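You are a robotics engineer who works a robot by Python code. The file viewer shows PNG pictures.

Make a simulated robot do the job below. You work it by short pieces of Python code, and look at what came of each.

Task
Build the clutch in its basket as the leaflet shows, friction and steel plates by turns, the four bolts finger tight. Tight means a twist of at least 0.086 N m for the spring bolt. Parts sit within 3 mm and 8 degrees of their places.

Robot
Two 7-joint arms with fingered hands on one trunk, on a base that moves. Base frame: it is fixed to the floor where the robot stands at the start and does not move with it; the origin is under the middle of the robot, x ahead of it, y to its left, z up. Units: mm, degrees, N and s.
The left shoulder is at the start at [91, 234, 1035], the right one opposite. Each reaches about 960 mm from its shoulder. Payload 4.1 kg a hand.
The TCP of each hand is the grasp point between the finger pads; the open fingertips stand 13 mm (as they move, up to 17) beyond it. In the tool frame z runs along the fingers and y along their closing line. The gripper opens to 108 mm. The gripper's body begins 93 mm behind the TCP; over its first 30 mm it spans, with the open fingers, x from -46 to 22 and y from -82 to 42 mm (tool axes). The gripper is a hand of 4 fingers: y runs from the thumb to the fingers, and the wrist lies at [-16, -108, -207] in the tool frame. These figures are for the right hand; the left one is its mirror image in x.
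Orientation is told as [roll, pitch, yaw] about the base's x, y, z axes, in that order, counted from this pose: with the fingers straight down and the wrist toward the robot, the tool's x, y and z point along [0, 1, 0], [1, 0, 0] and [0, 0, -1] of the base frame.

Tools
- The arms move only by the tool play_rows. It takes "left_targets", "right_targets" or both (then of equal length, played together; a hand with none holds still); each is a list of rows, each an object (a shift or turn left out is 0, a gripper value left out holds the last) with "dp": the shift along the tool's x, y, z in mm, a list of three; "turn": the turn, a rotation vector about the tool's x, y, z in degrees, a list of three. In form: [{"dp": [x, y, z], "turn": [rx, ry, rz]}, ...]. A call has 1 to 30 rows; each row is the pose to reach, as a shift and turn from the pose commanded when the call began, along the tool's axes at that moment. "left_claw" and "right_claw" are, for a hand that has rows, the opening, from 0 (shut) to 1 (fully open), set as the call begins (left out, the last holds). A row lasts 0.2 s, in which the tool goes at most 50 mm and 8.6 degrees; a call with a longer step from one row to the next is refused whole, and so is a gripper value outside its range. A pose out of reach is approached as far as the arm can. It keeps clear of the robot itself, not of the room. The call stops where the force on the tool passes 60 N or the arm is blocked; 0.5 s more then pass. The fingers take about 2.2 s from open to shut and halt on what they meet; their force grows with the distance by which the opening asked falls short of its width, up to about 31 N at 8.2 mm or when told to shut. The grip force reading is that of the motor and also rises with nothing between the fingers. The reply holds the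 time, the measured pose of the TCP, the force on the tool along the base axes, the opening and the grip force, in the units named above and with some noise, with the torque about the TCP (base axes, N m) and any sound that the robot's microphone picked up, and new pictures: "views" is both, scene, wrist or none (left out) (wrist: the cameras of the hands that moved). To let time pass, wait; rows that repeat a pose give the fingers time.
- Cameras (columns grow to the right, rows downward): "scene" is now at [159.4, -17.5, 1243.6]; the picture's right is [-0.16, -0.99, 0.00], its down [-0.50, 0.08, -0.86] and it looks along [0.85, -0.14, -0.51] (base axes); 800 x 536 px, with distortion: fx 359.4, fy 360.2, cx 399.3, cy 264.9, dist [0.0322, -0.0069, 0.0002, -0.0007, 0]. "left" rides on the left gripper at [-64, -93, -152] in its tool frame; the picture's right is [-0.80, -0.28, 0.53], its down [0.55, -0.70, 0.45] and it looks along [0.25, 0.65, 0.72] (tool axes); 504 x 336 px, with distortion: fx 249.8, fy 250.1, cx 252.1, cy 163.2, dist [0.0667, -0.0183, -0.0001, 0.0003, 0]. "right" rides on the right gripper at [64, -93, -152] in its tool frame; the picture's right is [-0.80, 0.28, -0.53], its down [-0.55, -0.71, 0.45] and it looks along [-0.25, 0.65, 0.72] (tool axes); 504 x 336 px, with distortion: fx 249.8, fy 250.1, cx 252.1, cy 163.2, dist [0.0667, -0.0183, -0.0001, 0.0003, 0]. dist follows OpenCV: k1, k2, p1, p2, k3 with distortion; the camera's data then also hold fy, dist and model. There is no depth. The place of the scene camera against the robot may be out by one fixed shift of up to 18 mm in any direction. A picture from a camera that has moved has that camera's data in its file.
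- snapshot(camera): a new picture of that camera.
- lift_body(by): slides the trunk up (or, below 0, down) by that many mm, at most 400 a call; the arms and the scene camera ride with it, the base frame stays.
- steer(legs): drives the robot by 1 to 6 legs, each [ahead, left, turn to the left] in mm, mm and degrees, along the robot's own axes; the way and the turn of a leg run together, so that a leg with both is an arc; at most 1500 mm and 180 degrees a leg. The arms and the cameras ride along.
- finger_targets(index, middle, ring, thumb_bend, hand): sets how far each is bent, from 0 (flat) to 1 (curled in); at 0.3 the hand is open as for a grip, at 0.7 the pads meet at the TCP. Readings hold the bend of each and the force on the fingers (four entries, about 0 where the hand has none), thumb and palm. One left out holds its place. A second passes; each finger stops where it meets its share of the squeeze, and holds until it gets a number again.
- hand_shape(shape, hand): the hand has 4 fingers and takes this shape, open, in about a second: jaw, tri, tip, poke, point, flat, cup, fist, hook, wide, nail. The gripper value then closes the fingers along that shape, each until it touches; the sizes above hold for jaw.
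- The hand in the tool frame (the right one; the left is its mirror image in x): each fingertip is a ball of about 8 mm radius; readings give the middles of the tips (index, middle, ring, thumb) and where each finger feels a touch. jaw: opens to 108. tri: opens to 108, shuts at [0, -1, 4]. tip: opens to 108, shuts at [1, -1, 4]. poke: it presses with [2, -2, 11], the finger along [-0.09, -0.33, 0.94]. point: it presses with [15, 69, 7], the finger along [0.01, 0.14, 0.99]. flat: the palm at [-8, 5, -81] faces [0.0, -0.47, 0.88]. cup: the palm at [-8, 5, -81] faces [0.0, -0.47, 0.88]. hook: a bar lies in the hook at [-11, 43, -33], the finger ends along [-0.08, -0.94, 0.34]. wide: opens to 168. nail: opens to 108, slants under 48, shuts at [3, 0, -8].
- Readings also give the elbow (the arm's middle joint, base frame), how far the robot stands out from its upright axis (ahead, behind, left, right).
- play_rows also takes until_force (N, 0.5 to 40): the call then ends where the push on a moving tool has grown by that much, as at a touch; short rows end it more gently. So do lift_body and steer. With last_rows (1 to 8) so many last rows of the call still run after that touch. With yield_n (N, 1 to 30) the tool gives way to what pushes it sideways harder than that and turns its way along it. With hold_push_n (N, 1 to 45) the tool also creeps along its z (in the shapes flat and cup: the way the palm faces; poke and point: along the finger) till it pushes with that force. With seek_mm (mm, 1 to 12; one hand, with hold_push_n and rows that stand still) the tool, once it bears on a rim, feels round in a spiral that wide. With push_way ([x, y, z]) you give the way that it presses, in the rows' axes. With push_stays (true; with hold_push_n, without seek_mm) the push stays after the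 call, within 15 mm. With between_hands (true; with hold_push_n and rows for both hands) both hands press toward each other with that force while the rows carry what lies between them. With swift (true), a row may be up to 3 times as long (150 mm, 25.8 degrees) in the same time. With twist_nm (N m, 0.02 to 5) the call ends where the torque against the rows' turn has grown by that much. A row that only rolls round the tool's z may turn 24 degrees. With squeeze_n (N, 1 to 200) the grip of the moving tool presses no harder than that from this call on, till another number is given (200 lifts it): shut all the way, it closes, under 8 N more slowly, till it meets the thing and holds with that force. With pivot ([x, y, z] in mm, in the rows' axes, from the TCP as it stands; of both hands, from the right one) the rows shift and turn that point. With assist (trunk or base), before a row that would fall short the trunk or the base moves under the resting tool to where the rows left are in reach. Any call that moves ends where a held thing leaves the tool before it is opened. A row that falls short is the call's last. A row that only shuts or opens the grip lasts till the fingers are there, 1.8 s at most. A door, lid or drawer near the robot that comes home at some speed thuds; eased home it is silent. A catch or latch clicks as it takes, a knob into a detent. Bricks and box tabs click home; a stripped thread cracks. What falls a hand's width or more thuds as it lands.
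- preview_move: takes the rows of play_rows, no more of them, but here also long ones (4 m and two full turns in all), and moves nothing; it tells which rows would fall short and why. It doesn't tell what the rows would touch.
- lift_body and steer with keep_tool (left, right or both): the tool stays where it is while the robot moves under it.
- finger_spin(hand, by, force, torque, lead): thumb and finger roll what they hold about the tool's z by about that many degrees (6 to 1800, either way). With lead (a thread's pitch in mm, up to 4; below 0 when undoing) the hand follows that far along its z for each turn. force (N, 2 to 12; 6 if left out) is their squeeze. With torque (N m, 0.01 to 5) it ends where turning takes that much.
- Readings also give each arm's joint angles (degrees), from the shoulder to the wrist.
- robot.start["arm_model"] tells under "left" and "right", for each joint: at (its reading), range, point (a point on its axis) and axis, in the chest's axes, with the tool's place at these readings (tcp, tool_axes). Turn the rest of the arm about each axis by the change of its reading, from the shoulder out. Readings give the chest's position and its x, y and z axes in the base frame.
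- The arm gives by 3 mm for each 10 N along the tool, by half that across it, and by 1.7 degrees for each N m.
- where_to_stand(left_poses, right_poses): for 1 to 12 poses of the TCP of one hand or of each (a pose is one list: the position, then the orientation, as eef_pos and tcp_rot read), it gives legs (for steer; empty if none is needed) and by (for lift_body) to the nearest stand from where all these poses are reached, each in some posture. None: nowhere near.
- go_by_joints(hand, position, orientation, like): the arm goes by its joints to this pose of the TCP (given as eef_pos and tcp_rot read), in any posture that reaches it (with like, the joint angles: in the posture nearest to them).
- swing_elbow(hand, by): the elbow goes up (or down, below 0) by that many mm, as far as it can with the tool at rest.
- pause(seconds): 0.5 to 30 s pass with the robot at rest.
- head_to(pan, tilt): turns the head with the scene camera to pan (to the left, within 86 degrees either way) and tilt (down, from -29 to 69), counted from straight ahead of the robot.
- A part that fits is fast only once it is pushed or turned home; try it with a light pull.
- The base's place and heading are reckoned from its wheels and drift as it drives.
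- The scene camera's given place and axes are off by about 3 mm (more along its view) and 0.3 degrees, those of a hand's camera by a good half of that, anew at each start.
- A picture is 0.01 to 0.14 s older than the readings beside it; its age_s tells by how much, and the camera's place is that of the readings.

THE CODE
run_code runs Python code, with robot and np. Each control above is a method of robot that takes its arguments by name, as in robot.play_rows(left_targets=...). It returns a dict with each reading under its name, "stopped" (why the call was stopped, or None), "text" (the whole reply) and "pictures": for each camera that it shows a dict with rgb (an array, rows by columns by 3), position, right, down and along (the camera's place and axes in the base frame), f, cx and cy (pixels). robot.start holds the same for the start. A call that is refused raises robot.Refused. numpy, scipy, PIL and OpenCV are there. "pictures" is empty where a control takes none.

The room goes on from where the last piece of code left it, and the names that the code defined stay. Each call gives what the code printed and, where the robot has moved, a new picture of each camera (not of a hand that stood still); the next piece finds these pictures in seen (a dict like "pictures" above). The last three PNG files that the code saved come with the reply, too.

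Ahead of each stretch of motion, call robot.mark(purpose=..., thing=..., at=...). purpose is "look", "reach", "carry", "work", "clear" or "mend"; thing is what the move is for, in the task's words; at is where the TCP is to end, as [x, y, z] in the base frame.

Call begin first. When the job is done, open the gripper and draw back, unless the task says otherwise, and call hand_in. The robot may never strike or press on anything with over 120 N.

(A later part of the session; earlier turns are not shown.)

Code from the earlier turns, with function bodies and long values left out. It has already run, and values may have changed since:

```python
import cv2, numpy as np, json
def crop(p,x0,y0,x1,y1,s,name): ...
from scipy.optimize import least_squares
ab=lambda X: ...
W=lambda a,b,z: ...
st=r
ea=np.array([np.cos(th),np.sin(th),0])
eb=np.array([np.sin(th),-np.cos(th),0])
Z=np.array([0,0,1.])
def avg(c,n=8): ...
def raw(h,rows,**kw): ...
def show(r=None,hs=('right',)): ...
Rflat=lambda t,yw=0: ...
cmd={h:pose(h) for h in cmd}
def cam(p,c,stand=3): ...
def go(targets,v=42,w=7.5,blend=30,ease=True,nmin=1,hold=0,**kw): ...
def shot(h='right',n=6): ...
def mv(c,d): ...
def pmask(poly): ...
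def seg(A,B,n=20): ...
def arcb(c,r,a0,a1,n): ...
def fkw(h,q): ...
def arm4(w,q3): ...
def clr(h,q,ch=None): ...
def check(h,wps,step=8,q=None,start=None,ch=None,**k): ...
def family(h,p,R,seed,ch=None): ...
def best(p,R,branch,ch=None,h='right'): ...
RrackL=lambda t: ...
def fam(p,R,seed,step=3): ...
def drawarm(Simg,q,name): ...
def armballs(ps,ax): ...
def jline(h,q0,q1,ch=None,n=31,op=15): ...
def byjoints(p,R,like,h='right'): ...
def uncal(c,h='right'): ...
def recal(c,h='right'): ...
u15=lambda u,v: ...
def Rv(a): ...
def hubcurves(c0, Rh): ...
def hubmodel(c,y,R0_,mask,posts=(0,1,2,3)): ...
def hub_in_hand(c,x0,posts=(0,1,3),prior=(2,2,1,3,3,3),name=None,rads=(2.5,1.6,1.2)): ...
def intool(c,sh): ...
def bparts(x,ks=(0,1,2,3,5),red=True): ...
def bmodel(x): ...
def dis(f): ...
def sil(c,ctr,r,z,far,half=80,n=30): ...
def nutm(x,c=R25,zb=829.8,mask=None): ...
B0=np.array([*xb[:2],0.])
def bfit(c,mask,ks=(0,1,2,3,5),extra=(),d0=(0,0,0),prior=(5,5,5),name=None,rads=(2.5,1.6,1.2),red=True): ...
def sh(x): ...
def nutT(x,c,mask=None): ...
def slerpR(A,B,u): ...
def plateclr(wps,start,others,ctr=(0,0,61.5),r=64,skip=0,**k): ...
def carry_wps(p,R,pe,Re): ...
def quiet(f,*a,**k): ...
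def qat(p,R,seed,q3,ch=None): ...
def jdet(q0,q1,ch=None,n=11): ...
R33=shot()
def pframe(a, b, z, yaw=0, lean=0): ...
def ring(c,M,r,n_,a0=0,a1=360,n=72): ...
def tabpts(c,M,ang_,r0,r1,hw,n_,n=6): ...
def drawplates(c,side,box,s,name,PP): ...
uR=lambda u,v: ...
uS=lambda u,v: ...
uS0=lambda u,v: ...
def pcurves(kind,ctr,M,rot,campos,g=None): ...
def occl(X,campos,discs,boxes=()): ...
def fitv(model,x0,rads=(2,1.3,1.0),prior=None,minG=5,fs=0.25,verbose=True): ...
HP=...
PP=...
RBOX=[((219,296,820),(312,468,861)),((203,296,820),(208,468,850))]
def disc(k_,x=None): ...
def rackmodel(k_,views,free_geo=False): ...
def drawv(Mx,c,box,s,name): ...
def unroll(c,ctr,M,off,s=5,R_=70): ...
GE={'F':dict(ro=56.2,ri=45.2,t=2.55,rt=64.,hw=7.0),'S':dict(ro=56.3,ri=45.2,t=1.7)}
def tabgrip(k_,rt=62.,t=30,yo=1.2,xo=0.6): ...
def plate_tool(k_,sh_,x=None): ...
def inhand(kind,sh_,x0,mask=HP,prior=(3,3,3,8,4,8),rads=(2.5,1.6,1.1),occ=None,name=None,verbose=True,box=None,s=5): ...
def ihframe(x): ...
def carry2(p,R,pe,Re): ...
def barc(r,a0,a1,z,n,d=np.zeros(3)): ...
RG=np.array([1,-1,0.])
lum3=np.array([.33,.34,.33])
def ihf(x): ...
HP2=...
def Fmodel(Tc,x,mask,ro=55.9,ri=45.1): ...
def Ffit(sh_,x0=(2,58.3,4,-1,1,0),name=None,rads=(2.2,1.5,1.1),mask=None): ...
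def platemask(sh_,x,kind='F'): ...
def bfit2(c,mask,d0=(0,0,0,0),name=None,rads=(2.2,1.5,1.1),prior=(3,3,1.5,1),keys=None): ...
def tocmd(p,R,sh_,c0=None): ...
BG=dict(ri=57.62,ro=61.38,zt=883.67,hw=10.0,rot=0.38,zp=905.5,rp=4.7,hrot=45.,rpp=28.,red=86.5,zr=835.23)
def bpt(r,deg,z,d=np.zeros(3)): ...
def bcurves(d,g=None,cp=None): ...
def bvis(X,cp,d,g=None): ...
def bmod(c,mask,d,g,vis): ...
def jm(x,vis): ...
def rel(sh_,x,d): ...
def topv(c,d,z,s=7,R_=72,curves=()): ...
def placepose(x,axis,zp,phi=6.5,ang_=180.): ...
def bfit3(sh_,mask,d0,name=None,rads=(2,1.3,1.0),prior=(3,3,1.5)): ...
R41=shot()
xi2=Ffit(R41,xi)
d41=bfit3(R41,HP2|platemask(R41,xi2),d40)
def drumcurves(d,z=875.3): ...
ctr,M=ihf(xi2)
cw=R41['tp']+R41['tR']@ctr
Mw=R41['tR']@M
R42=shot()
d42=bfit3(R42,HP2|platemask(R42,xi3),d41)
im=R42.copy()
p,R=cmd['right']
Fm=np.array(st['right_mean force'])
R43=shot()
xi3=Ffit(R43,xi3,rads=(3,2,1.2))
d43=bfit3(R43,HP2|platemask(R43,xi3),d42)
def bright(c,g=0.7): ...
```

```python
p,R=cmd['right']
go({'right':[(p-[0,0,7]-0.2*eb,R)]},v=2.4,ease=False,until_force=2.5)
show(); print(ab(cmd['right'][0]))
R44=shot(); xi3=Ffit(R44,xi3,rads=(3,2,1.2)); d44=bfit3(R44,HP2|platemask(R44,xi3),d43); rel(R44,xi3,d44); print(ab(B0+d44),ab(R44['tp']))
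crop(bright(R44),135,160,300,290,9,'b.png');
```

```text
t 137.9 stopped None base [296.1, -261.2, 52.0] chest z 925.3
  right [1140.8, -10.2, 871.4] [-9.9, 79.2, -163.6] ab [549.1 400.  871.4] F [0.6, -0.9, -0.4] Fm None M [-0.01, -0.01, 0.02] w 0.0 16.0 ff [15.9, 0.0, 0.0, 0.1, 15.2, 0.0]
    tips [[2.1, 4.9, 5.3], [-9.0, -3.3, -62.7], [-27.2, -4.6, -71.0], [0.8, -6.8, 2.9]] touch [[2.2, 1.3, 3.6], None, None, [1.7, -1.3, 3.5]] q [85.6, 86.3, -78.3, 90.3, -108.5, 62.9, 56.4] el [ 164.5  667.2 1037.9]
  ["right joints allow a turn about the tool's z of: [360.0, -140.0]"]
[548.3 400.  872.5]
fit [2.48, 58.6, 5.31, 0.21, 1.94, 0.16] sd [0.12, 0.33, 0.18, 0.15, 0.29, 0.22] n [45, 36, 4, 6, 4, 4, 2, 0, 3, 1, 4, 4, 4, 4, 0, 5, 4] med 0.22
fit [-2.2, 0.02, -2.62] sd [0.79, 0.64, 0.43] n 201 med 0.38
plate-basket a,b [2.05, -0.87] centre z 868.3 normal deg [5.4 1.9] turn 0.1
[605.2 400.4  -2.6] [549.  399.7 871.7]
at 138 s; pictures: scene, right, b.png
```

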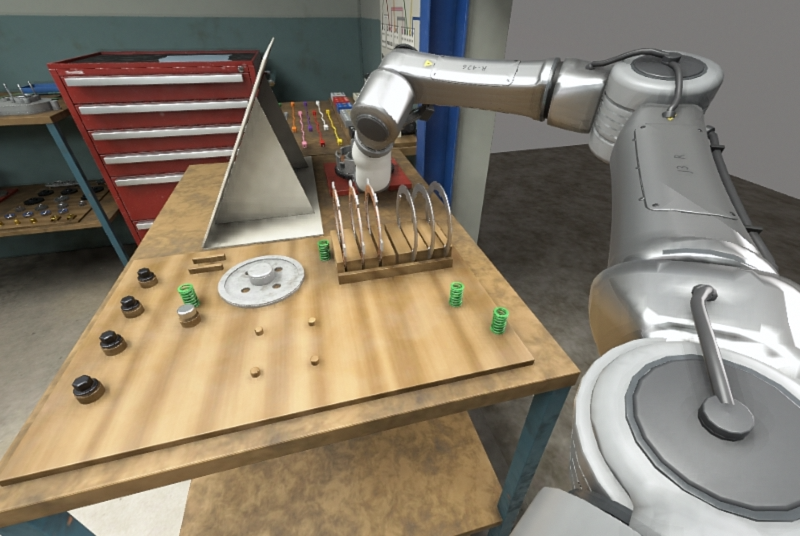

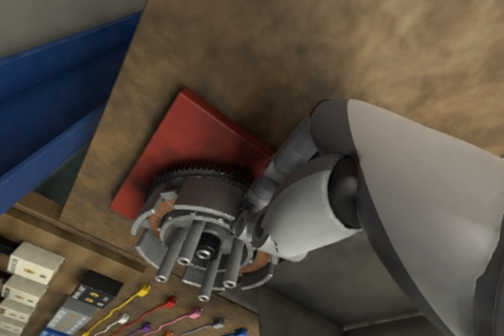

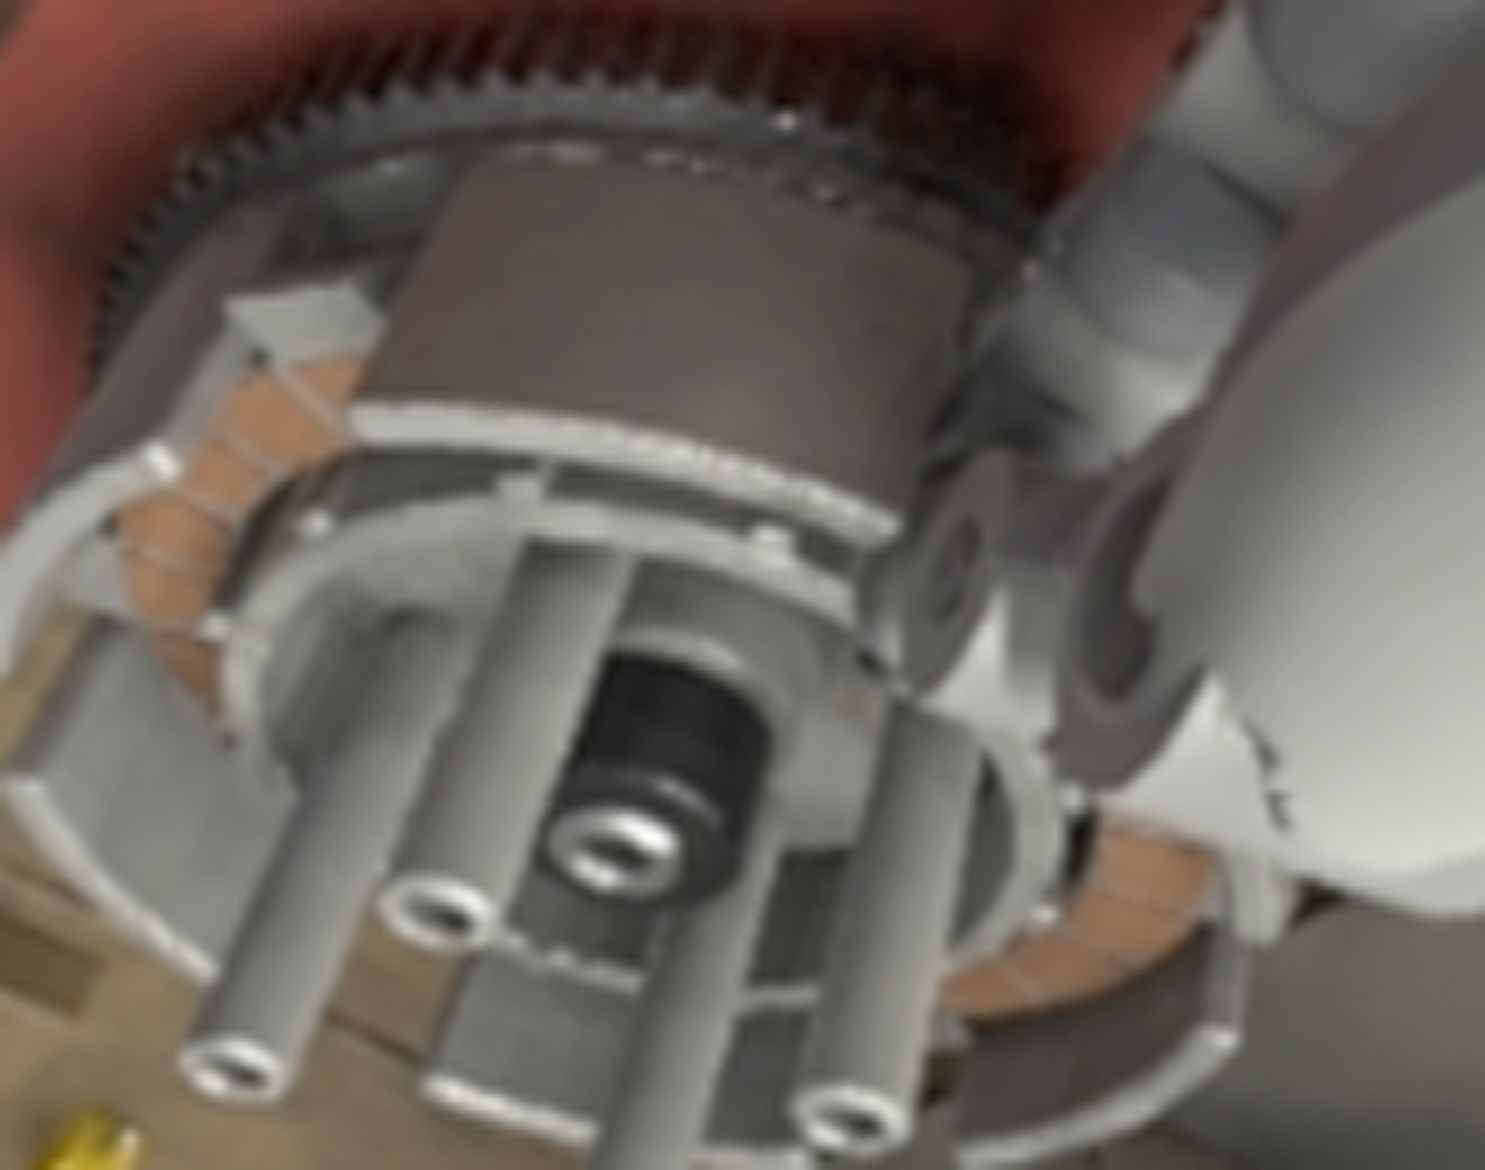

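```python
p,R=cmd['right']; p=p.copy()
robot.mark(purpose='clear',thing='friction plate',at=[float(v) for v in p-ea*30+[0,0,65]])
raw('right',[{'dp':[0,0,0]}],right_claw=0.045)
print(st['right_contact_force'],st['right_finger forces'],st['right_fingertips'])
go({'right':[(p-ea*23+[0,0,1],R)]},v=6)
print(st['right_contact_force'],st['right_finger forces'],[l for l in st['text'].split('\n') if 'heard' in l])
go({'right':[(p-ea*28+[0,0,25],R),(p-ea*36+[0,0,75],Rflat(20))]},v=22,blend=10)
show()
R45=shot(); d45=bfit3(R45,HP2,d44); print(ab(B0+d45))
crop(bright(R45),110,90,300,270,8,'a.png');
```

```text
[0.1, 0.2, 2.5] [2.7, 0.0, 0.1, 0.0, 0.0, 0.1] [[1.4, 7.8, 3.1], [-9.0, -3.3, -62.7], [-27.2, -4.6, -71.0], [1.3, -10.9, 3.1]]
[0.1, 0.6, 0.0] [0.1, 0.1, 0.0, 0.0, 0.0, 0.0] []
t 142.4 stopped None base [296.1, -261.2, 52.0] chest z 925.3
  right [1107.1, -25.9, 946.9] [-0.1, 70.1, -155.8] ab [511.9 400.6 946.9] F [0.0, 1.1, -0.5] Fm None M [0.01, 0.0, -0.01] w 4.1 0.1 ff [0.0, 0.0, 0.1, 0.1, 0.0, 0.1]
    tips [[1.4, 10.5, 5.2], [-9.3, -3.9, -51.1], [-27.8, -8.4, -60.0], [1.3, -10.9, 3.1]] touch None q [93.3, 85.8, -74.3, 86.6, -98.6, 81.0, 49.7] el [ 166.2  657.4 1065.3]
  ["right joints allow a turn about the tool's z of: [90.0, -150.0]"]
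fit [-2.12, -0.64, -1.96] sd [0.59, 0.42, 0.64] n 313 med 0.3
[605. 401.  -2.]
at 142 s; pictures: scene, right, a.png
```

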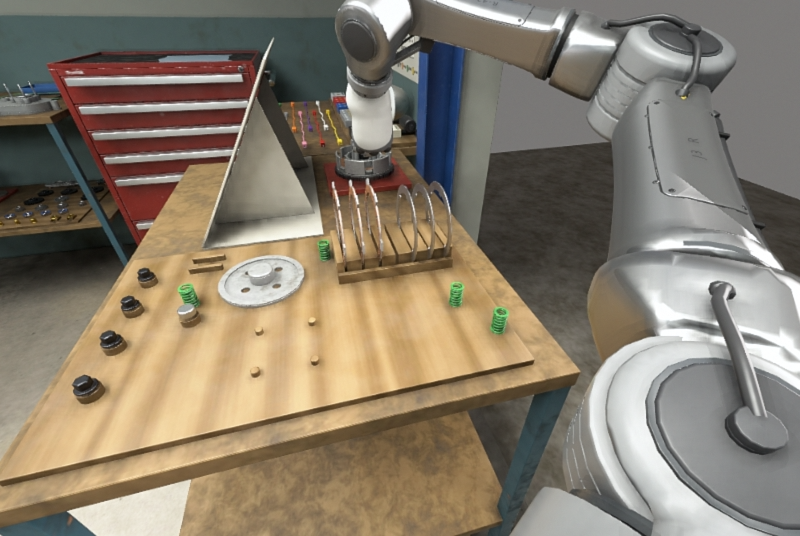

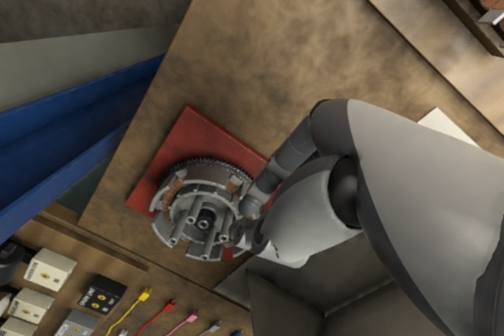

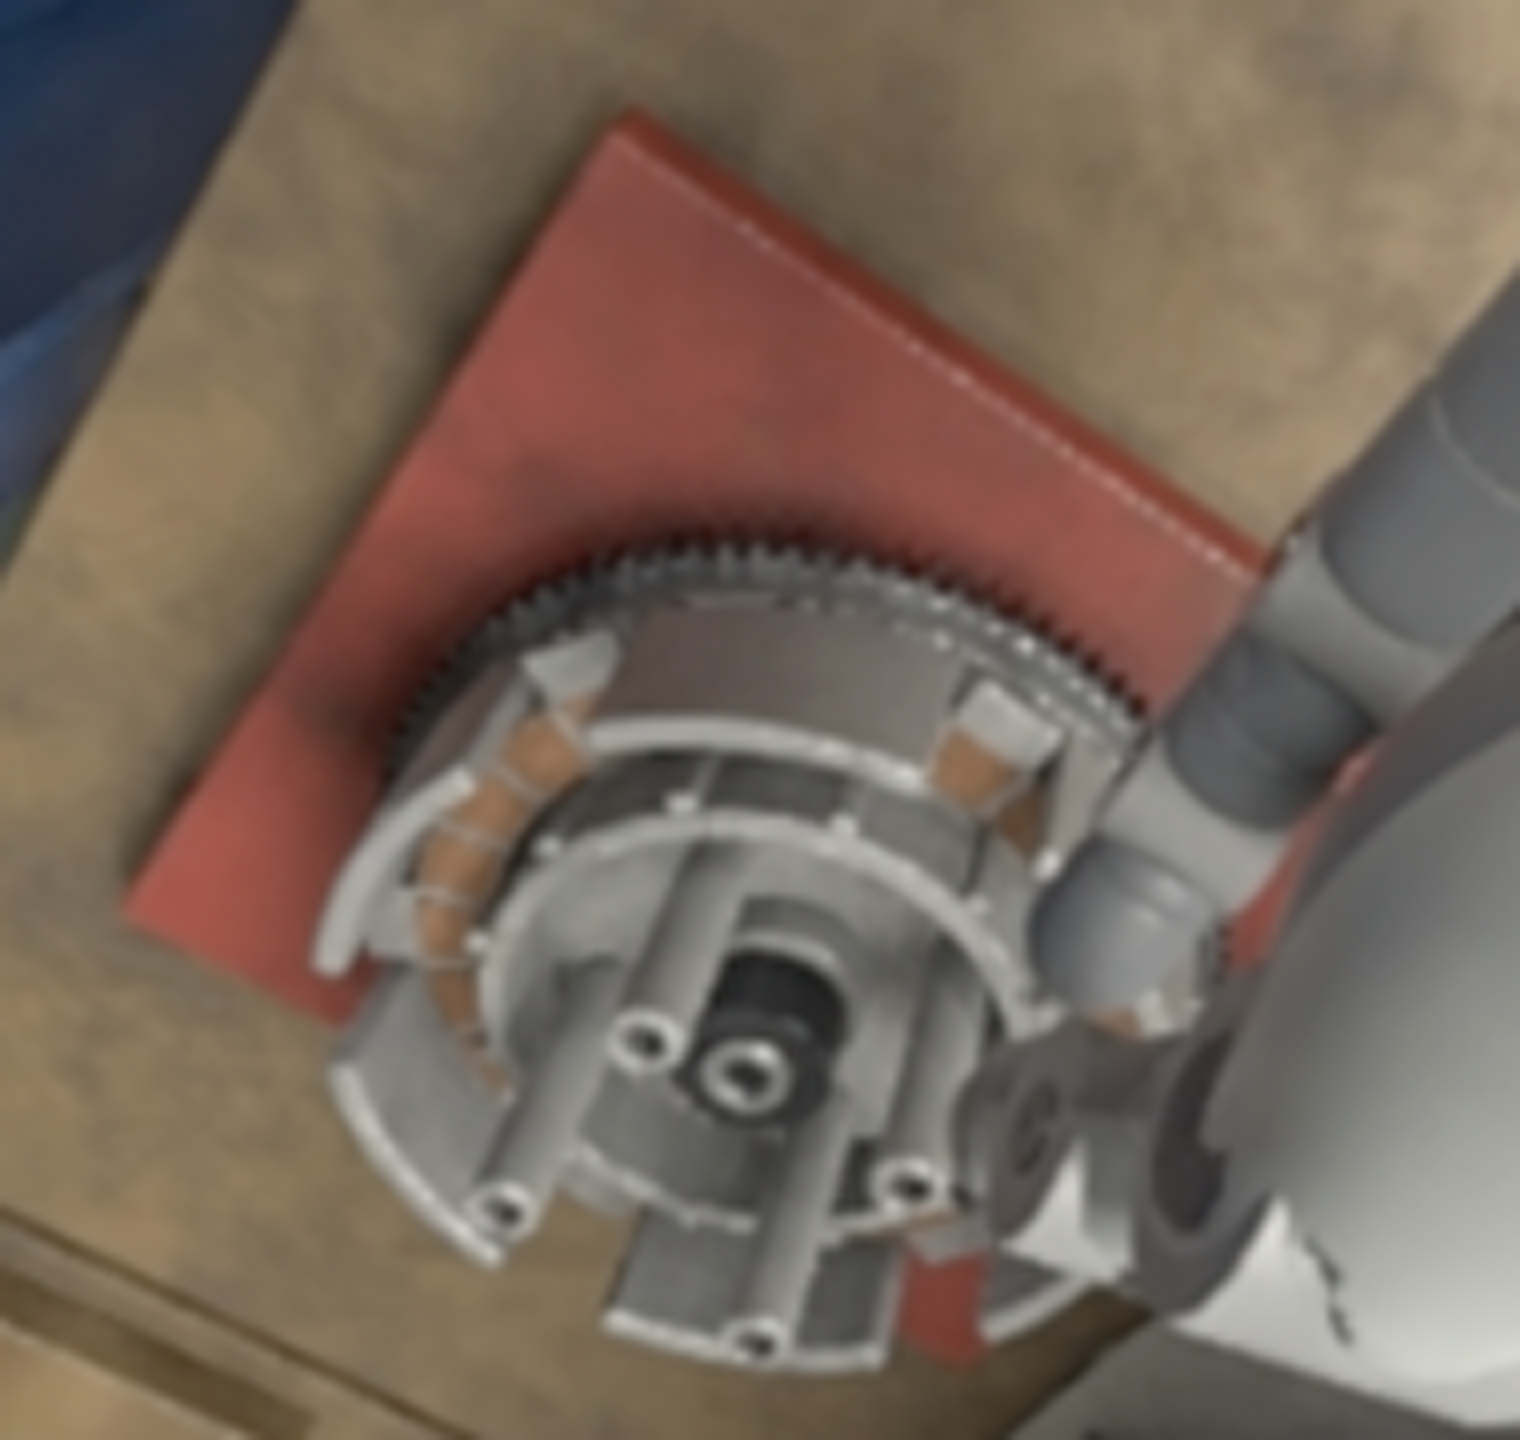

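```python
def bframe(x,d):
    u=np.cos(np.radians(x[5]))*ea-np.sin(np.radians(x[5]))*eb
    M=Rot.from_rotvec(np.radians(x[3])*np.cross(Z,ea)+np.radians(x[4])*np.cross(Z,eb)).as_matrix()@np.array([u,np.cross(Z,u),Z]).T
    return B0+d+ea*x[0]+eb*x[1]+Z*x[2],M
def Finb(sh_,d,z0,mask=None,name=None,rads=(2.2,1.5,1.1)):
    mask=HP2 if mask is None else mask; cp=np.array(sh_['position']); x0=np.array([0,0,z0,0,0,BG['rot']])
    def cur(x):
        ctr,M=bframe(x,d); L=[(ring(ctr,M,55.9,0,0,357,120),RG),(ring(ctr,M,45.1,0,0,357,120),-RG)]
        for j in range(6): L+=[(q,-lum3) for q in tabpts(ctr,M,60*j,57.5,64,7,0)]
        return L
    x=x0.copy()
    for rad in rads:
        E=[]
        for X,wv in cur(x):
            e,n,ok=edges(sh_,X,tang(X),rad,4,wv,mask); E.append((e,n,ok&bvis(X,cp,d)&bvis(X-[0,0,1.5],cp,d)))
        f=lambda y: np.concatenate([((proj(sh_,X)-e)*n).sum(1)[ok] for (X,_),(e,n,ok) in zip(cur(y),E)]+[0.3*(y-x0)/np.array([1,1,5,4,4,2])])
        so=least_squares(f,x,loss='cauchy',f_scale=0.3); x=so.x
    print('top face: da,db,z,tilt a,tilt b,rot',np.round(x,2).tolist(),'n',sum(int(e[2].sum()) for e in E),'med',round(float(np.median(np.abs(so.fun))),2))
    if name: overlay(bright(sh_),[np.concatenate([X[bvis(X,cp,d)] for X,_ in cur(x)])],s=8,name=name,pad=12)
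    return x
xf1=Finb(R45,d45,862.2,name='a.png')
def sgrip(k_,t=30,rt=54.5,yo=0.5,xo=1.2): return tabgrip(k_,rt,t,yo,xo)
pg,Rg=sgrip('S3'); pre=pg-Rg[:,2]*30; print(ab(pg))
p,R=cmd['right']
wps=[(W(400,420,985),slerpR(R,Rg,0.55)),(W(280,450,985),Rg),(pre+[0,0,6],Rg),(pre,Rg)]
check('right',wps+[(pg,Rg)],step=6)
```

```text
top face: da,db,z,tilt a,tilt b,rot [2.4, -1.11, 860.22, -0.0, -0.05, 0.34] n 113 med 0.18
[234.5 454.4 932.6]
0 [507.7 400.8 949. ] [ 93.5  85.9 -74.   86.4 -97.3  81.7  51.3] 0 el [ 164.3  658.6 1067.8] {}
6 [480.1 405.7 958.2] [ 93.7  88.2 -72.1  87.5 -91.   83.1  61.2] 0 el [ 154.8  670.2 1070.4] {'rack': 38}
12 [452.5 410.6 967.5] [ 93.6  90.8 -70.4  88.9 -84.7  83.2  71.3] 0 el [ 142.9  684.  1072.2] {'rack': 32}
18 [424.9 415.6 976.7] [ 93.4  94.1 -69.   90.7 -78.5  82.1  81.5] 0 el [ 128.1  700.1 1073.1] {'rack': 38}
24 [395.9 421.2 984.4] [ 92.8  98.2 -67.9  93.5 -72.5  79.4  91.6] 0 el [ 108.2  719.3 1073.2] {'door': 38}
30 [360.3 429.9 985. ] [ 91.4 104.4 -67.6  98.7 -66.3  74.3 101.6] 0 el [  76.3  745.5 1072. ] {'door': 30}
36 [324.3 438.9 985. ] [ 90.2 111.5 -68.2 104.6 -60.2  68.  110.5] 0 el [  36.   770.8 1071.1] {'door': 22}
42 [286.2 448.1 984.3] [ 89.7 119.7 -70.1 111.1 -54.2  60.9 118.3] 0 el [ -13.4  793.2 1069.1] {'door': 13}
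48 [226.2 454.3 953.9] [ 90.1 129.7 -73.8 123.3 -52.3  54.7 120.3] 0 el [ -76.7  811.6 1062.5] {'rack': 47, 'door': 37}
50 [234.5 454.4 932.6] [ 89.3 129.6 -77.3 124.1 -53.2  51.1 118.4] 0 el [ -75.5  811.5 1062.2] {'rack': 25}
worst {'leaf': 83, 'rack': 25, 'door': 13, 'post': 223, 'bench': 93} err 0.0 dq 2.1 end q [ 89.3 129.6 -77.3 124.1 -53.2  51.1 118.4] el [ -75.5  811.5 1062.2]
at 142 s; pictures: a.png
```

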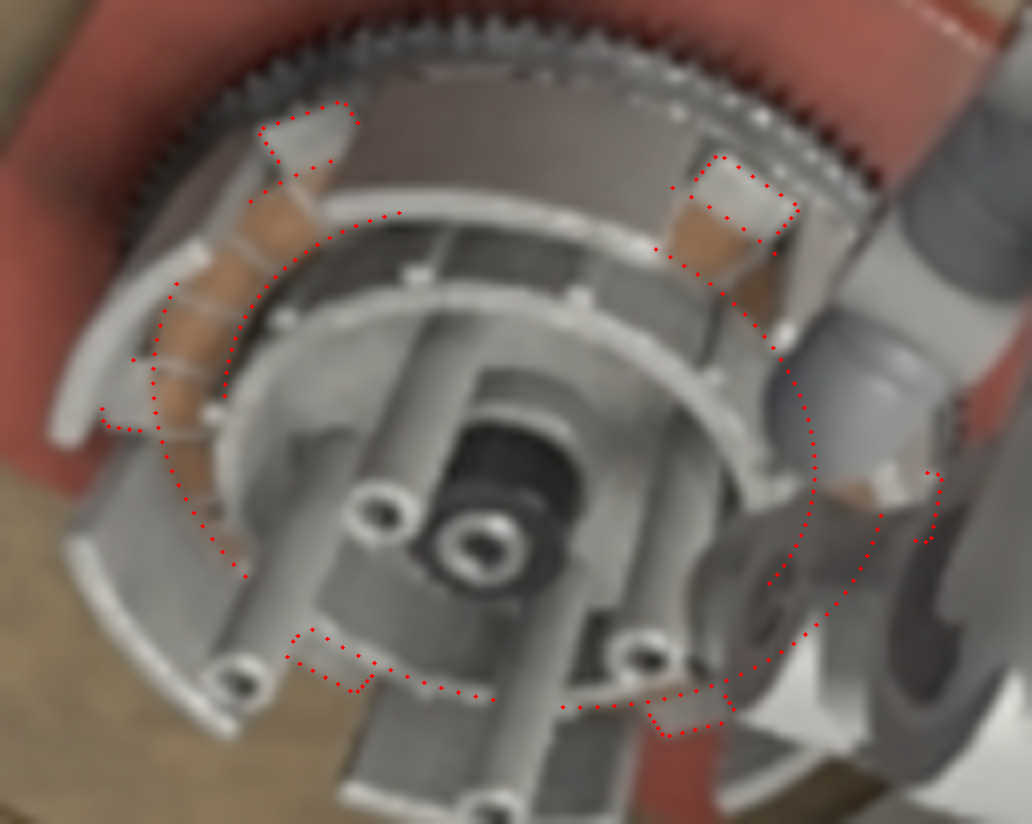

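```python
del PP['F4']
pg,Rg=sgrip('S3',rt=55.5); pre=pg-Rg[:,2]*28
def back_wps(R,Rg,pre):
    a_,b_,z_=ab(pre)
    return [(W(400,401+(b_-401)*0.25,984),slerpR(R,Rg,0.55)),(W(a_+45,401+(b_-401)*0.7,980),Rg),(pre,Rg)]
wps=back_wps(R,Rg,pre)
check('right',wps,step=100,blend=25)
robot.mark(purpose='reach',thing='steel plate',at=[float(v) for v in pg])
go({'right':wps},v=36,blend=25,hold=1)
show()
R46=shot(); S46=cam(avg('scene',8),'scene')
x46=fitv(rackmodel('S3',[(R46,HP)]),PP['S3'],prior=[2,2,.5,.5,1,1],rads=(2,1.3,1.0))
drawv([rackmodel(k_,[(R46,HP)])(x46 if k_=='S3' else PP[k_],True) for k_ in ('S3','S2')],R46,(110,150,300,310),7,'a.png')
crop(S46,380,140,470,230,11,'b.png'); print(ab(R46['tp']),ab(cmd['right'][0]))
```

```text
Traceback (most recent call last):
  File "code133", line 7, in <module>
    check('right',wps,step=100,blend=25)
    ~~~~~^^^^^^^^^^^^^^^^^^^^^^^^^^^^^^^
  File "code54", line 12, in check
    out=track(h,st[h+'_joint angles'] if q is None else q,[start or cmd[h]]+wps,ch,**k);worst={};me=0;mj=0
TypeError: track() got an unexpected keyword argument 'blend'
at 142 s; pictures: none, as the robot has not moved
```

```python
o,tx=quiet(check,'right',wps,step=100); print(tx)
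assert int(tx.split("'door': ")[-1].split(',')[0])>=15
robot.mark(purpose='reach',thing='steel plate',at=[float(v) for v in pg])
go({'right':wps},v=36,blend=25,hold=1)
show()
R46=shot(); S46=cam(avg('scene',8),'scene')
x46=fitv(rackmodel('S3',[(R46,HP)]),PP['S3'],prior=[2,2,.5,.5,1,1],rads=(2,1.3,1.0))
drawv([rackmodel(k_,[(R46,HP)])(x46 if k_=='S3' else PP[k_],True) for k_ in ('S3','S2')],R46,(110,150,300,310),7,'a.png')
crop(S46,380,140,470,230,11,'b.png'); print(ab(R46['tp']),ab(cmd['right'][0]))
```

```text
0 [507.7 400.6 949. ] [ 93.5  85.9 -74.   86.4 -97.4  81.7  51.3] 0 el [ 164.4  658.4 1067.8] {}
47 [220.  454.4 957.7] [ 90.8 130.2 -73.2 123.8 -52.1  55.5 121. ] 0 el [ -80.   812.5 1061.4] {'door': 33}
worst {'leaf': 83, 'rack': 31, 'door': 23, 'post': 224, 'bench': 93} err 0.0 dq 2.2 end q [ 90.8 130.2 -73.2 123.8 -52.1  55.5 121. ] el [ -80.   812.5 1061.4]

t 145.9 stopped None base [296.1, -261.2, 52.0] chest z 925.8
  right [863.7, -191.9, 957.1] [-30.1, -0.1, 113.9] ab [222.  453.3 957.1] F [-0.3, -0.1, 0.3] Fm None M [0.03, 0.03, 0.02] w 4.1 0.0 ff [0.0, 0.0, 0.0, 0.0, 0.0, 0.0]
    tips [[1.4, 10.5, 5.2], [-9.3, -3.9, -51.1], [-27.8, -8.4, -60.0], [1.3, -10.9, 3.1]] touch None q [92.1, 129.5, -74.6, 123.9, -53.2, 55.1, 121.8] el [ -75.7  811.9 1057.8]
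  ["right joints allow a turn about the tool's z of: [40.0, -230.0]"]
fit [262.26, 450.73, 881.96, 0.28, 2.03, 0.0] sd [2.25, 1.45, 2.29, 0.67, 0.9, 4.74] n 127 med 0.4
[221.3 453.2 957.2] [220.  454.4 957.7]
at 146 s; pictures: scene, right, a.png, b.png
```

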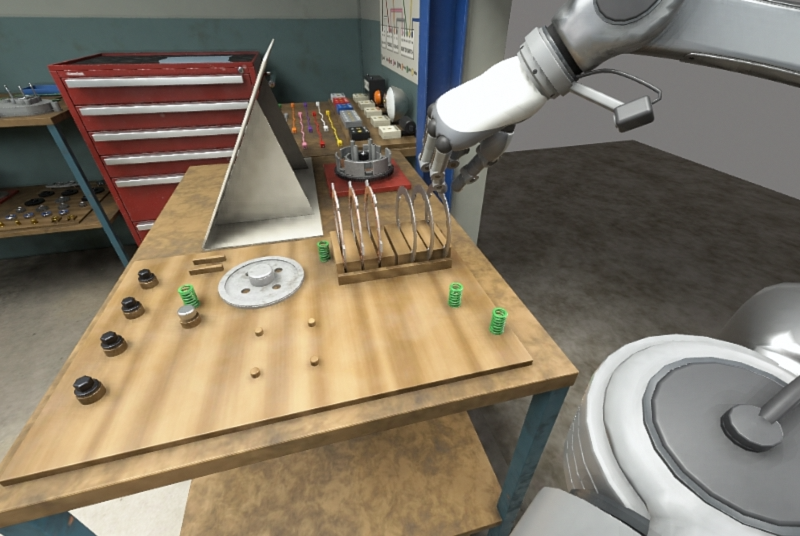

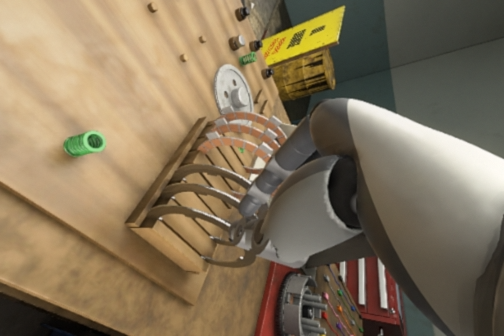

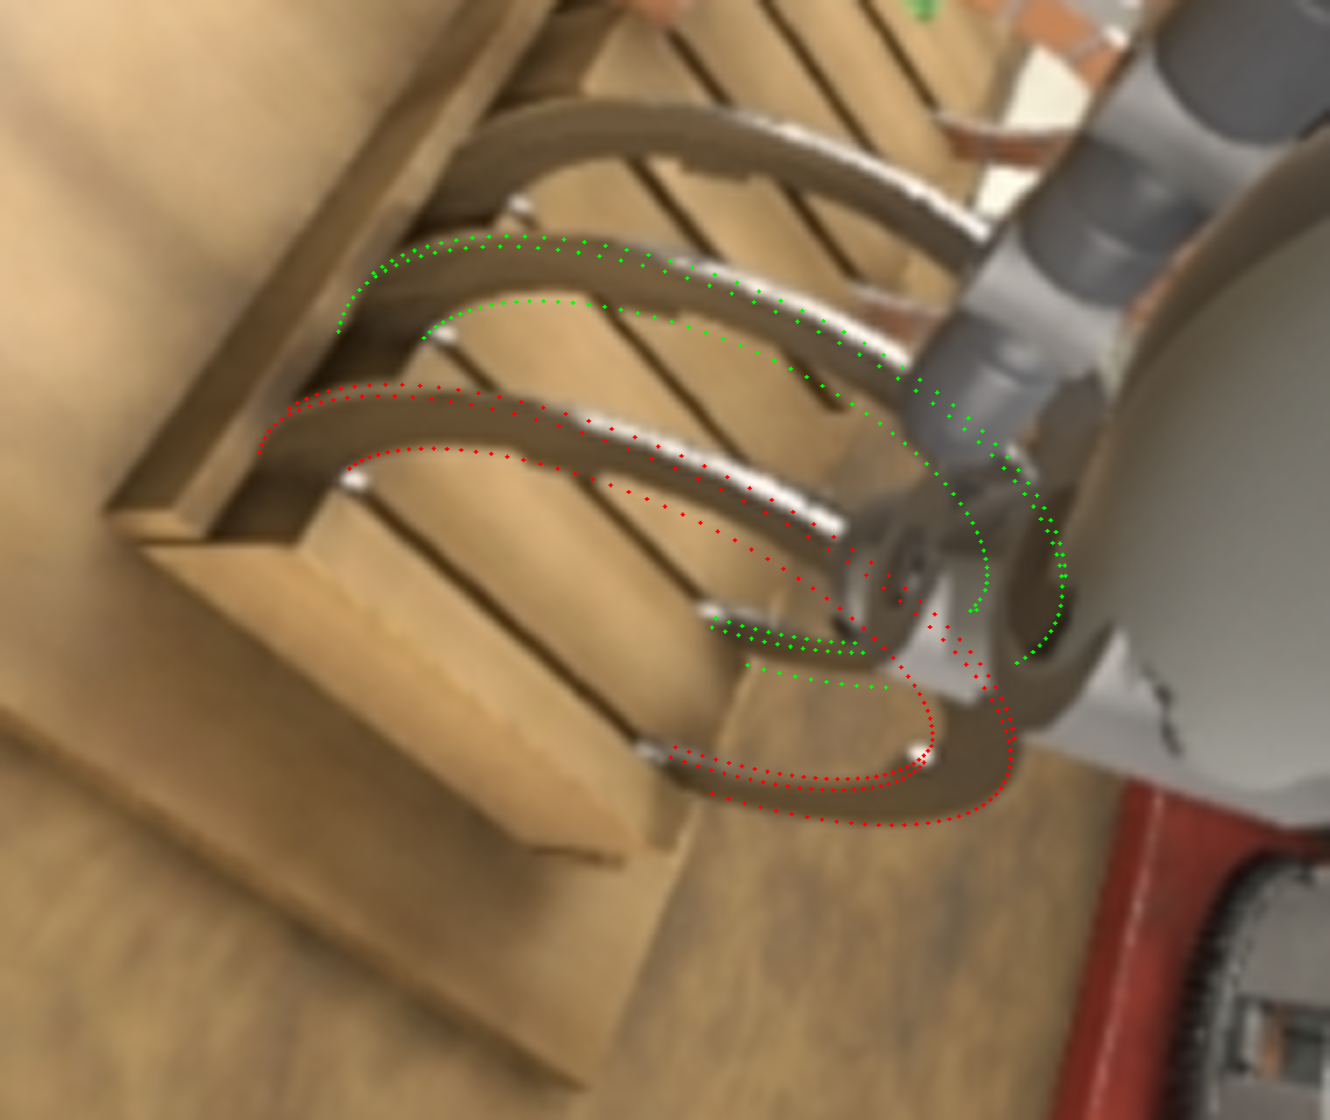

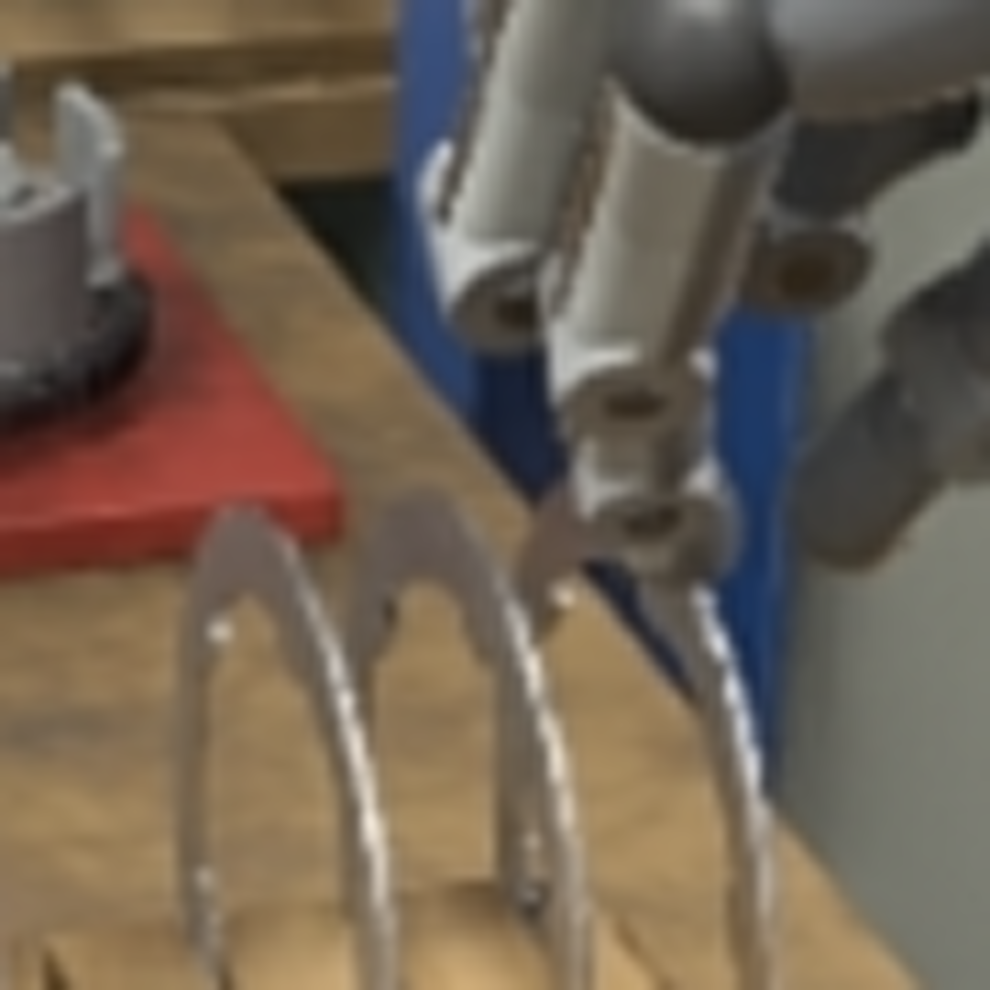

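```python
def fits(model,x0,rads=(2.5,1.6,1.1),prior=None,minG=4,fs=0.25,verbose=True):
    """model(x,vis)->list of (cam,pts,vis,mask,wv)"""
    x=np.array(x0,float); x0=x.copy()
    for rad in rads:
        E=[]
        for m in model(x,True):
            e,n,ok=edges(m[0],m[1],tang(m[1]),rad,minG,m[4],m[3]); E.append((e,n,ok&m[2]))
        def f(y):
            o=[((proj(m[0],m[1][ok])-e[ok])*n[ok]).sum(1) for m,(e,n,ok) in zip(model(y,False),E) if ok.any()]
            return np.concatenate(o+([fs*(y-x0)/np.array(prior)] if prior is not None else []))
        so=least_squares(f,x,loss='cauchy',f_scale=fs,max_nfev=30);x=so.x
    r=so.fun;sd=np.sqrt(np.diag(np.linalg.pinv(so.jac.T@so.jac)))*max(np.median(np.abs(r))*1.5,0.1)*2
    if verbose: print('fit',np.round(x,2).tolist(),'sd',np.round(sd,2).tolist(),'n',sum(int(e[2].sum()) for e in E),'med',round(float(np.median(np.abs(r))),2))
    return x
def facecurves(kind,ctr,M,cp):
    # right-hand (camera side) face; M=(u,v,n) right-handed with n toward the camera
    g=GE[kind]; h_=g['t']/2; loc=M.T@(cp-ctr); t=np.radians(np.linspace(0,357,120)); fac=np.cos(t)*loc[0]+np.sin(t)*loc[1]
    A=np.ones(120,bool)
    if kind=='F': return [(ring(ctr,M,55.9,h_,0,357,120),A,RG),(ring(ctr,M,45.1,h_,0,357,120),A,-RG)]
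    return [(ring(ctr,M,g['ro'],h_,0,357,120),A,-lum3),(ring(ctr,M,g['ri'],h_,0,357,120),A,lum3)]
def rackm(sh_,keys,mask=HP):
    cp=np.array(sh_['position'])
    def m(d,vis):
        dd=ea*d[0]+eb*d[1]+Z*d[2]; out=[]
        for k_ in keys:
            kind,ctr,M,rot=disc(k_)
            for X,ok,wv in facecurves(kind,ctr,M,cp-dd):
                if vis: ok=ok&occl(X,cp-dd,[disc(o) for o in PP if o!=k_],RBOX)
                out.append((sh_,X+dd,ok,mask,wv))
        return out
    return m
print(np.linalg.det(disc('S3')[2]))
for nm,sh_ in (('33',R33),('46',R46)):
    for keys in (['S1'],['S2'],['S3'],['F1','F2','F3'],list(PP)):
        print(nm,keys,end=' '); d_=fits(rackm(sh_,keys),[0,0,0],prior=[2,2,1])
drawv([rackm(R46,list(PP))(d_,True)],R46,(120,100,300,290),7,'a.png')
```

```text
0.9999999999999993
33 ['S1'] fit [0.38, -0.19, -0.5] sd [0.46, 0.22, 0.45] n 131 med 0.18
33 ['S2'] fit [0.22, -0.13, -0.38] sd [0.49, 0.15, 0.54] n 144 med 0.19
33 ['S3'] fit [-1.0, 0.05, -0.44] sd [1.78, 0.31, 2.71] n 71 med 0.19
33 ['F1', 'F2', 'F3'] fit [-0.64, 0.43, 0.53] sd [0.42, 0.39, 0.55] n 201 med 0.2
33 ['F1', 'F2', 'F3', 'S1', 'S2', 'S3'] fit [-0.17, -0.0, -0.05] sd [0.14, 0.07, 0.17] n 544 med 0.2
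46 ['S1'] fit [0.45, -1.69, 0.07] sd [1.46, 1.76, 2.09] n 62 med 0.24
46 ['S2'] fit [1.38, -2.62, -1.13] sd [0.8, 0.72, 1.17] n 75 med 0.2
46 ['S3'] fit [1.28, -2.8, -1.81] sd [0.52, 0.33, 0.57] n 110 med 0.2
46 ['F1', 'F2', 'F3'] fit [-0.33, -1.28, 0.23] sd [0.57, 0.89, 0.64] n 183 med 0.19
46 ['F1', 'F2', 'F3', 'S1', 'S2', 'S3'] fit [0.46, -2.25, -0.37] sd [0.3, 0.29, 0.37] n 429 med 0.3
at 146 s; pictures: a.png
```

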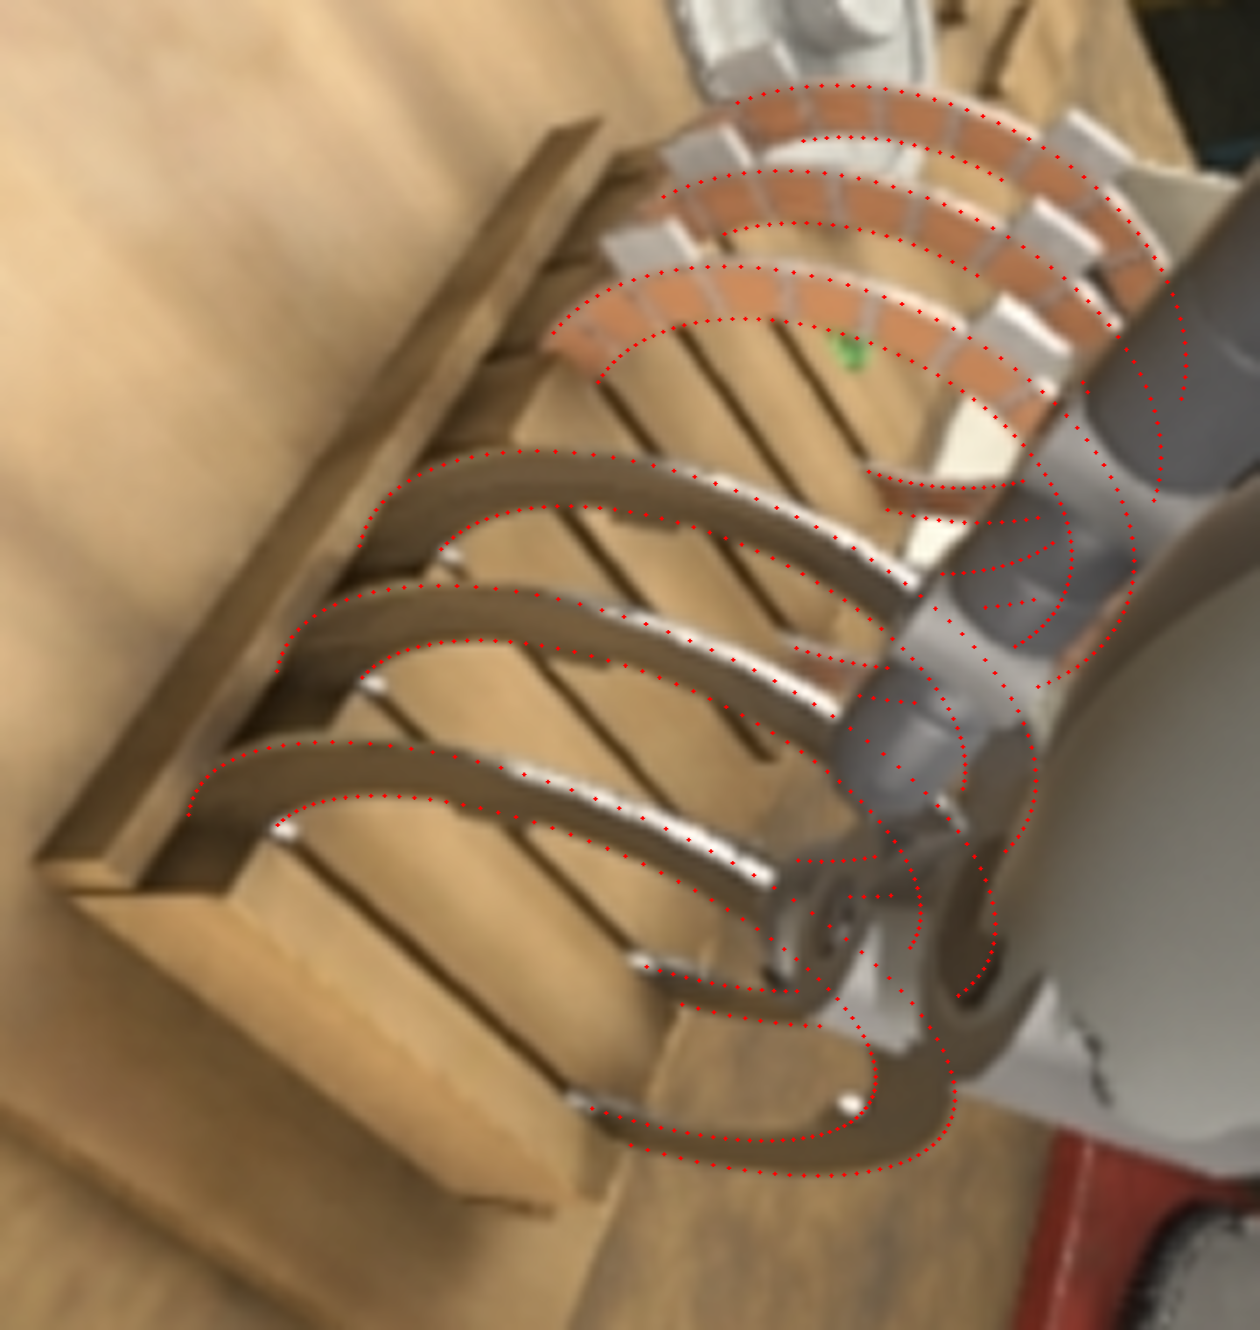

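```python
def gripplate(k_,sh_,d,rt,yo=1.0,xo=1.2,t=30):
    pg,Rg=tabgrip(k_,rt,t,yo,xo); e=(cmd['right'][0]-sh_['tp'])+ea*d[0]+eb*d[1]+Z*d[2]
    print('cmd-true',np.round([e@ea,e@eb,e[2]],1)); pg=pg+0.75*e
    go({'right':[(pg-Rg[:,2]*15,Rg),(pg,Rg)]},v=5,ease=False,blend=3,until_force=3)
    print(st['stopped'],st['right_finger forces'],ab(cmd['right'][0]),ab(pg))
    if st['stopped']: return False
    raw('right',[{'dp':[0,0,0]}],right_claw=0.0,squeeze_n=16); show(); return True
gripplate('S3',R46,d_,55.5)
R47=shot(); d47=fits(rackm(R47,['S3']),d_,prior=[2,2,1])
ctr,M=pframe(*PP['S3'][:5]); print('centre in tool',R47['tR'].T@(ctr+ea*d47[0]+eb*d47[1]+Z*d47[2]-R47['tp']))
crop(R47,130,150,300,300,7,'a.png');
```

```text
cmd-true [-0.8 -1.   0.1]
None [0.0, 0.0, 0.0, 0.1, 0.0, 0.1] [233.4 454.2 933.6] [233.4 454.2 933.6]
t 148.3 stopped None base [296.1, -261.2, 52.0] chest z 925.8
  right [874.5, -188.0, 932.5] [-30.0, -0.1, 114.0] ab [233.5 454.1 932.5] F [-0.4, 1.2, 0.6] Fm [0.01, -0.29, -0.38] M [0.03, 0.0, 0.0] w 0.0 15.9 ff [5.8, 0.0, 0.1, 0.0, 5.7, 0.0]
    tips [[1.7, 5.4, 4.4], [-10.4, -4.3, -52.2], [-27.3, -6.4, -59.8], [0.7, -7.3, 2.2]] touch [[1.5, -0.2, 5.5], None, None, [0.7, -0.6, 3.4]] q [90.4, 129.3, -78.2, 124.3, -54.0, 51.0, 119.2] el [ -71.2  809.2 1060.4]
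  ["right joints allow a turn about the tool's z of: [40.0, -230.0]"]
fit [0.58, -2.54, -3.03] sd [0.73, 0.56, 1.1] n 89 med 0.23
centre in tool [ 0.9  2.4 58.2]
at 148 s; pictures: scene, right, a.png
```

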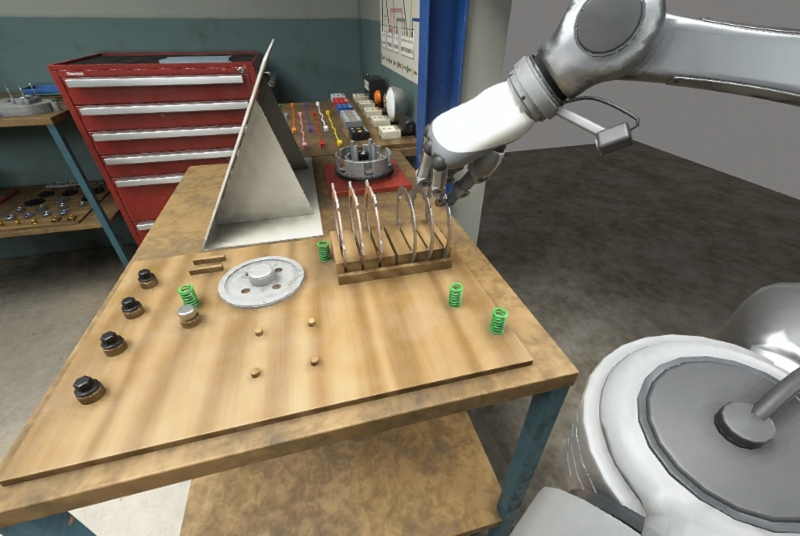

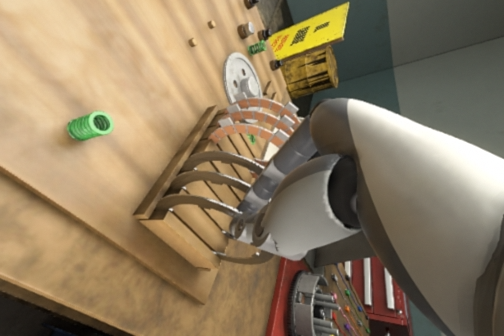

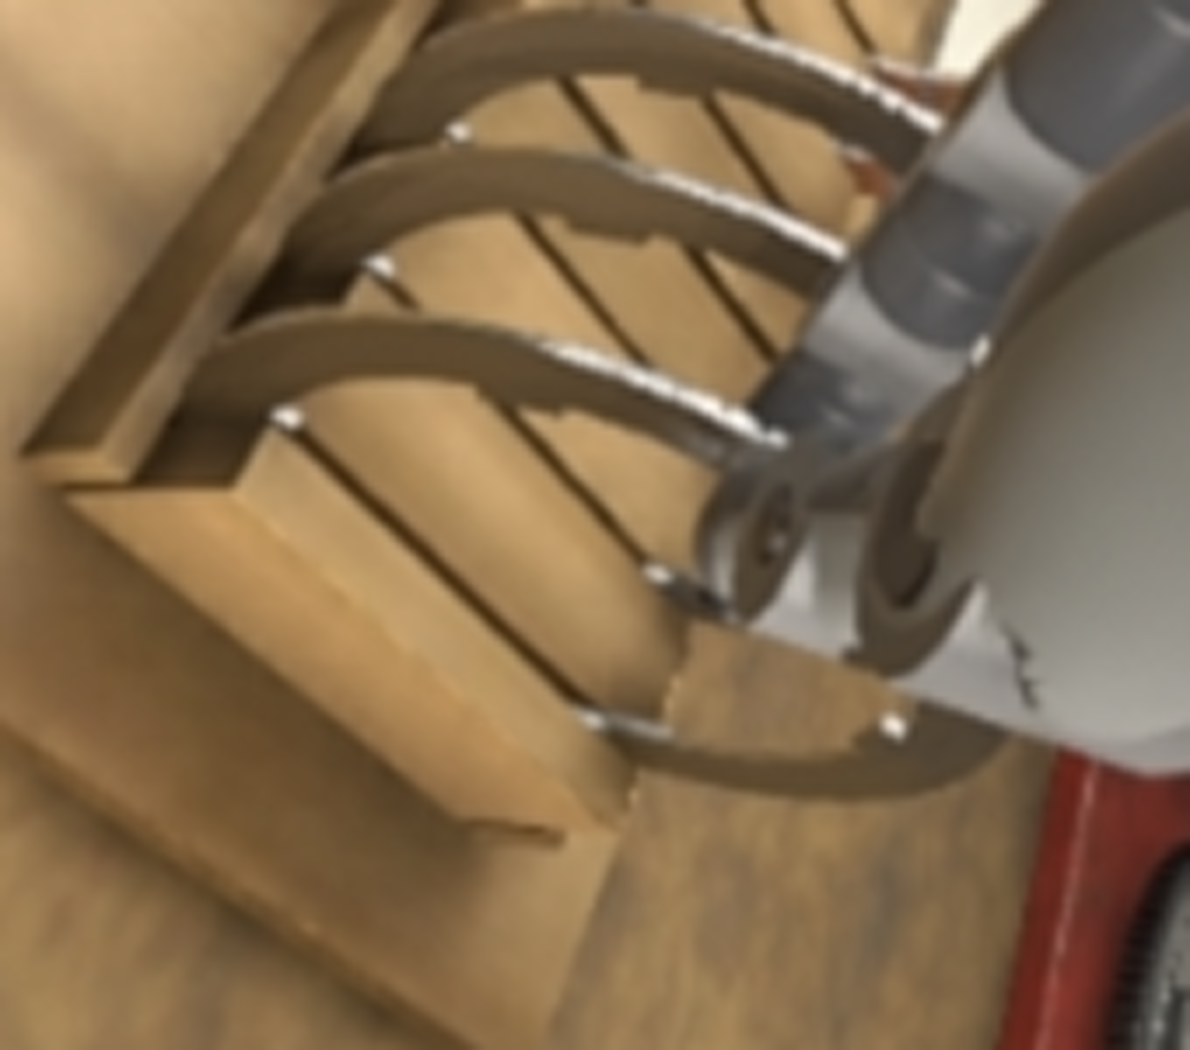

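```python
r=robot.snapshot(camera='right'); print([ (k_,r[k_]) for k_ in r if 'right_' in k_ and 'joint' not in k_]); print(r['text'][:300])
```

```text
[]
taken
at 148 s; pictures: none, as the robot has not moved
```

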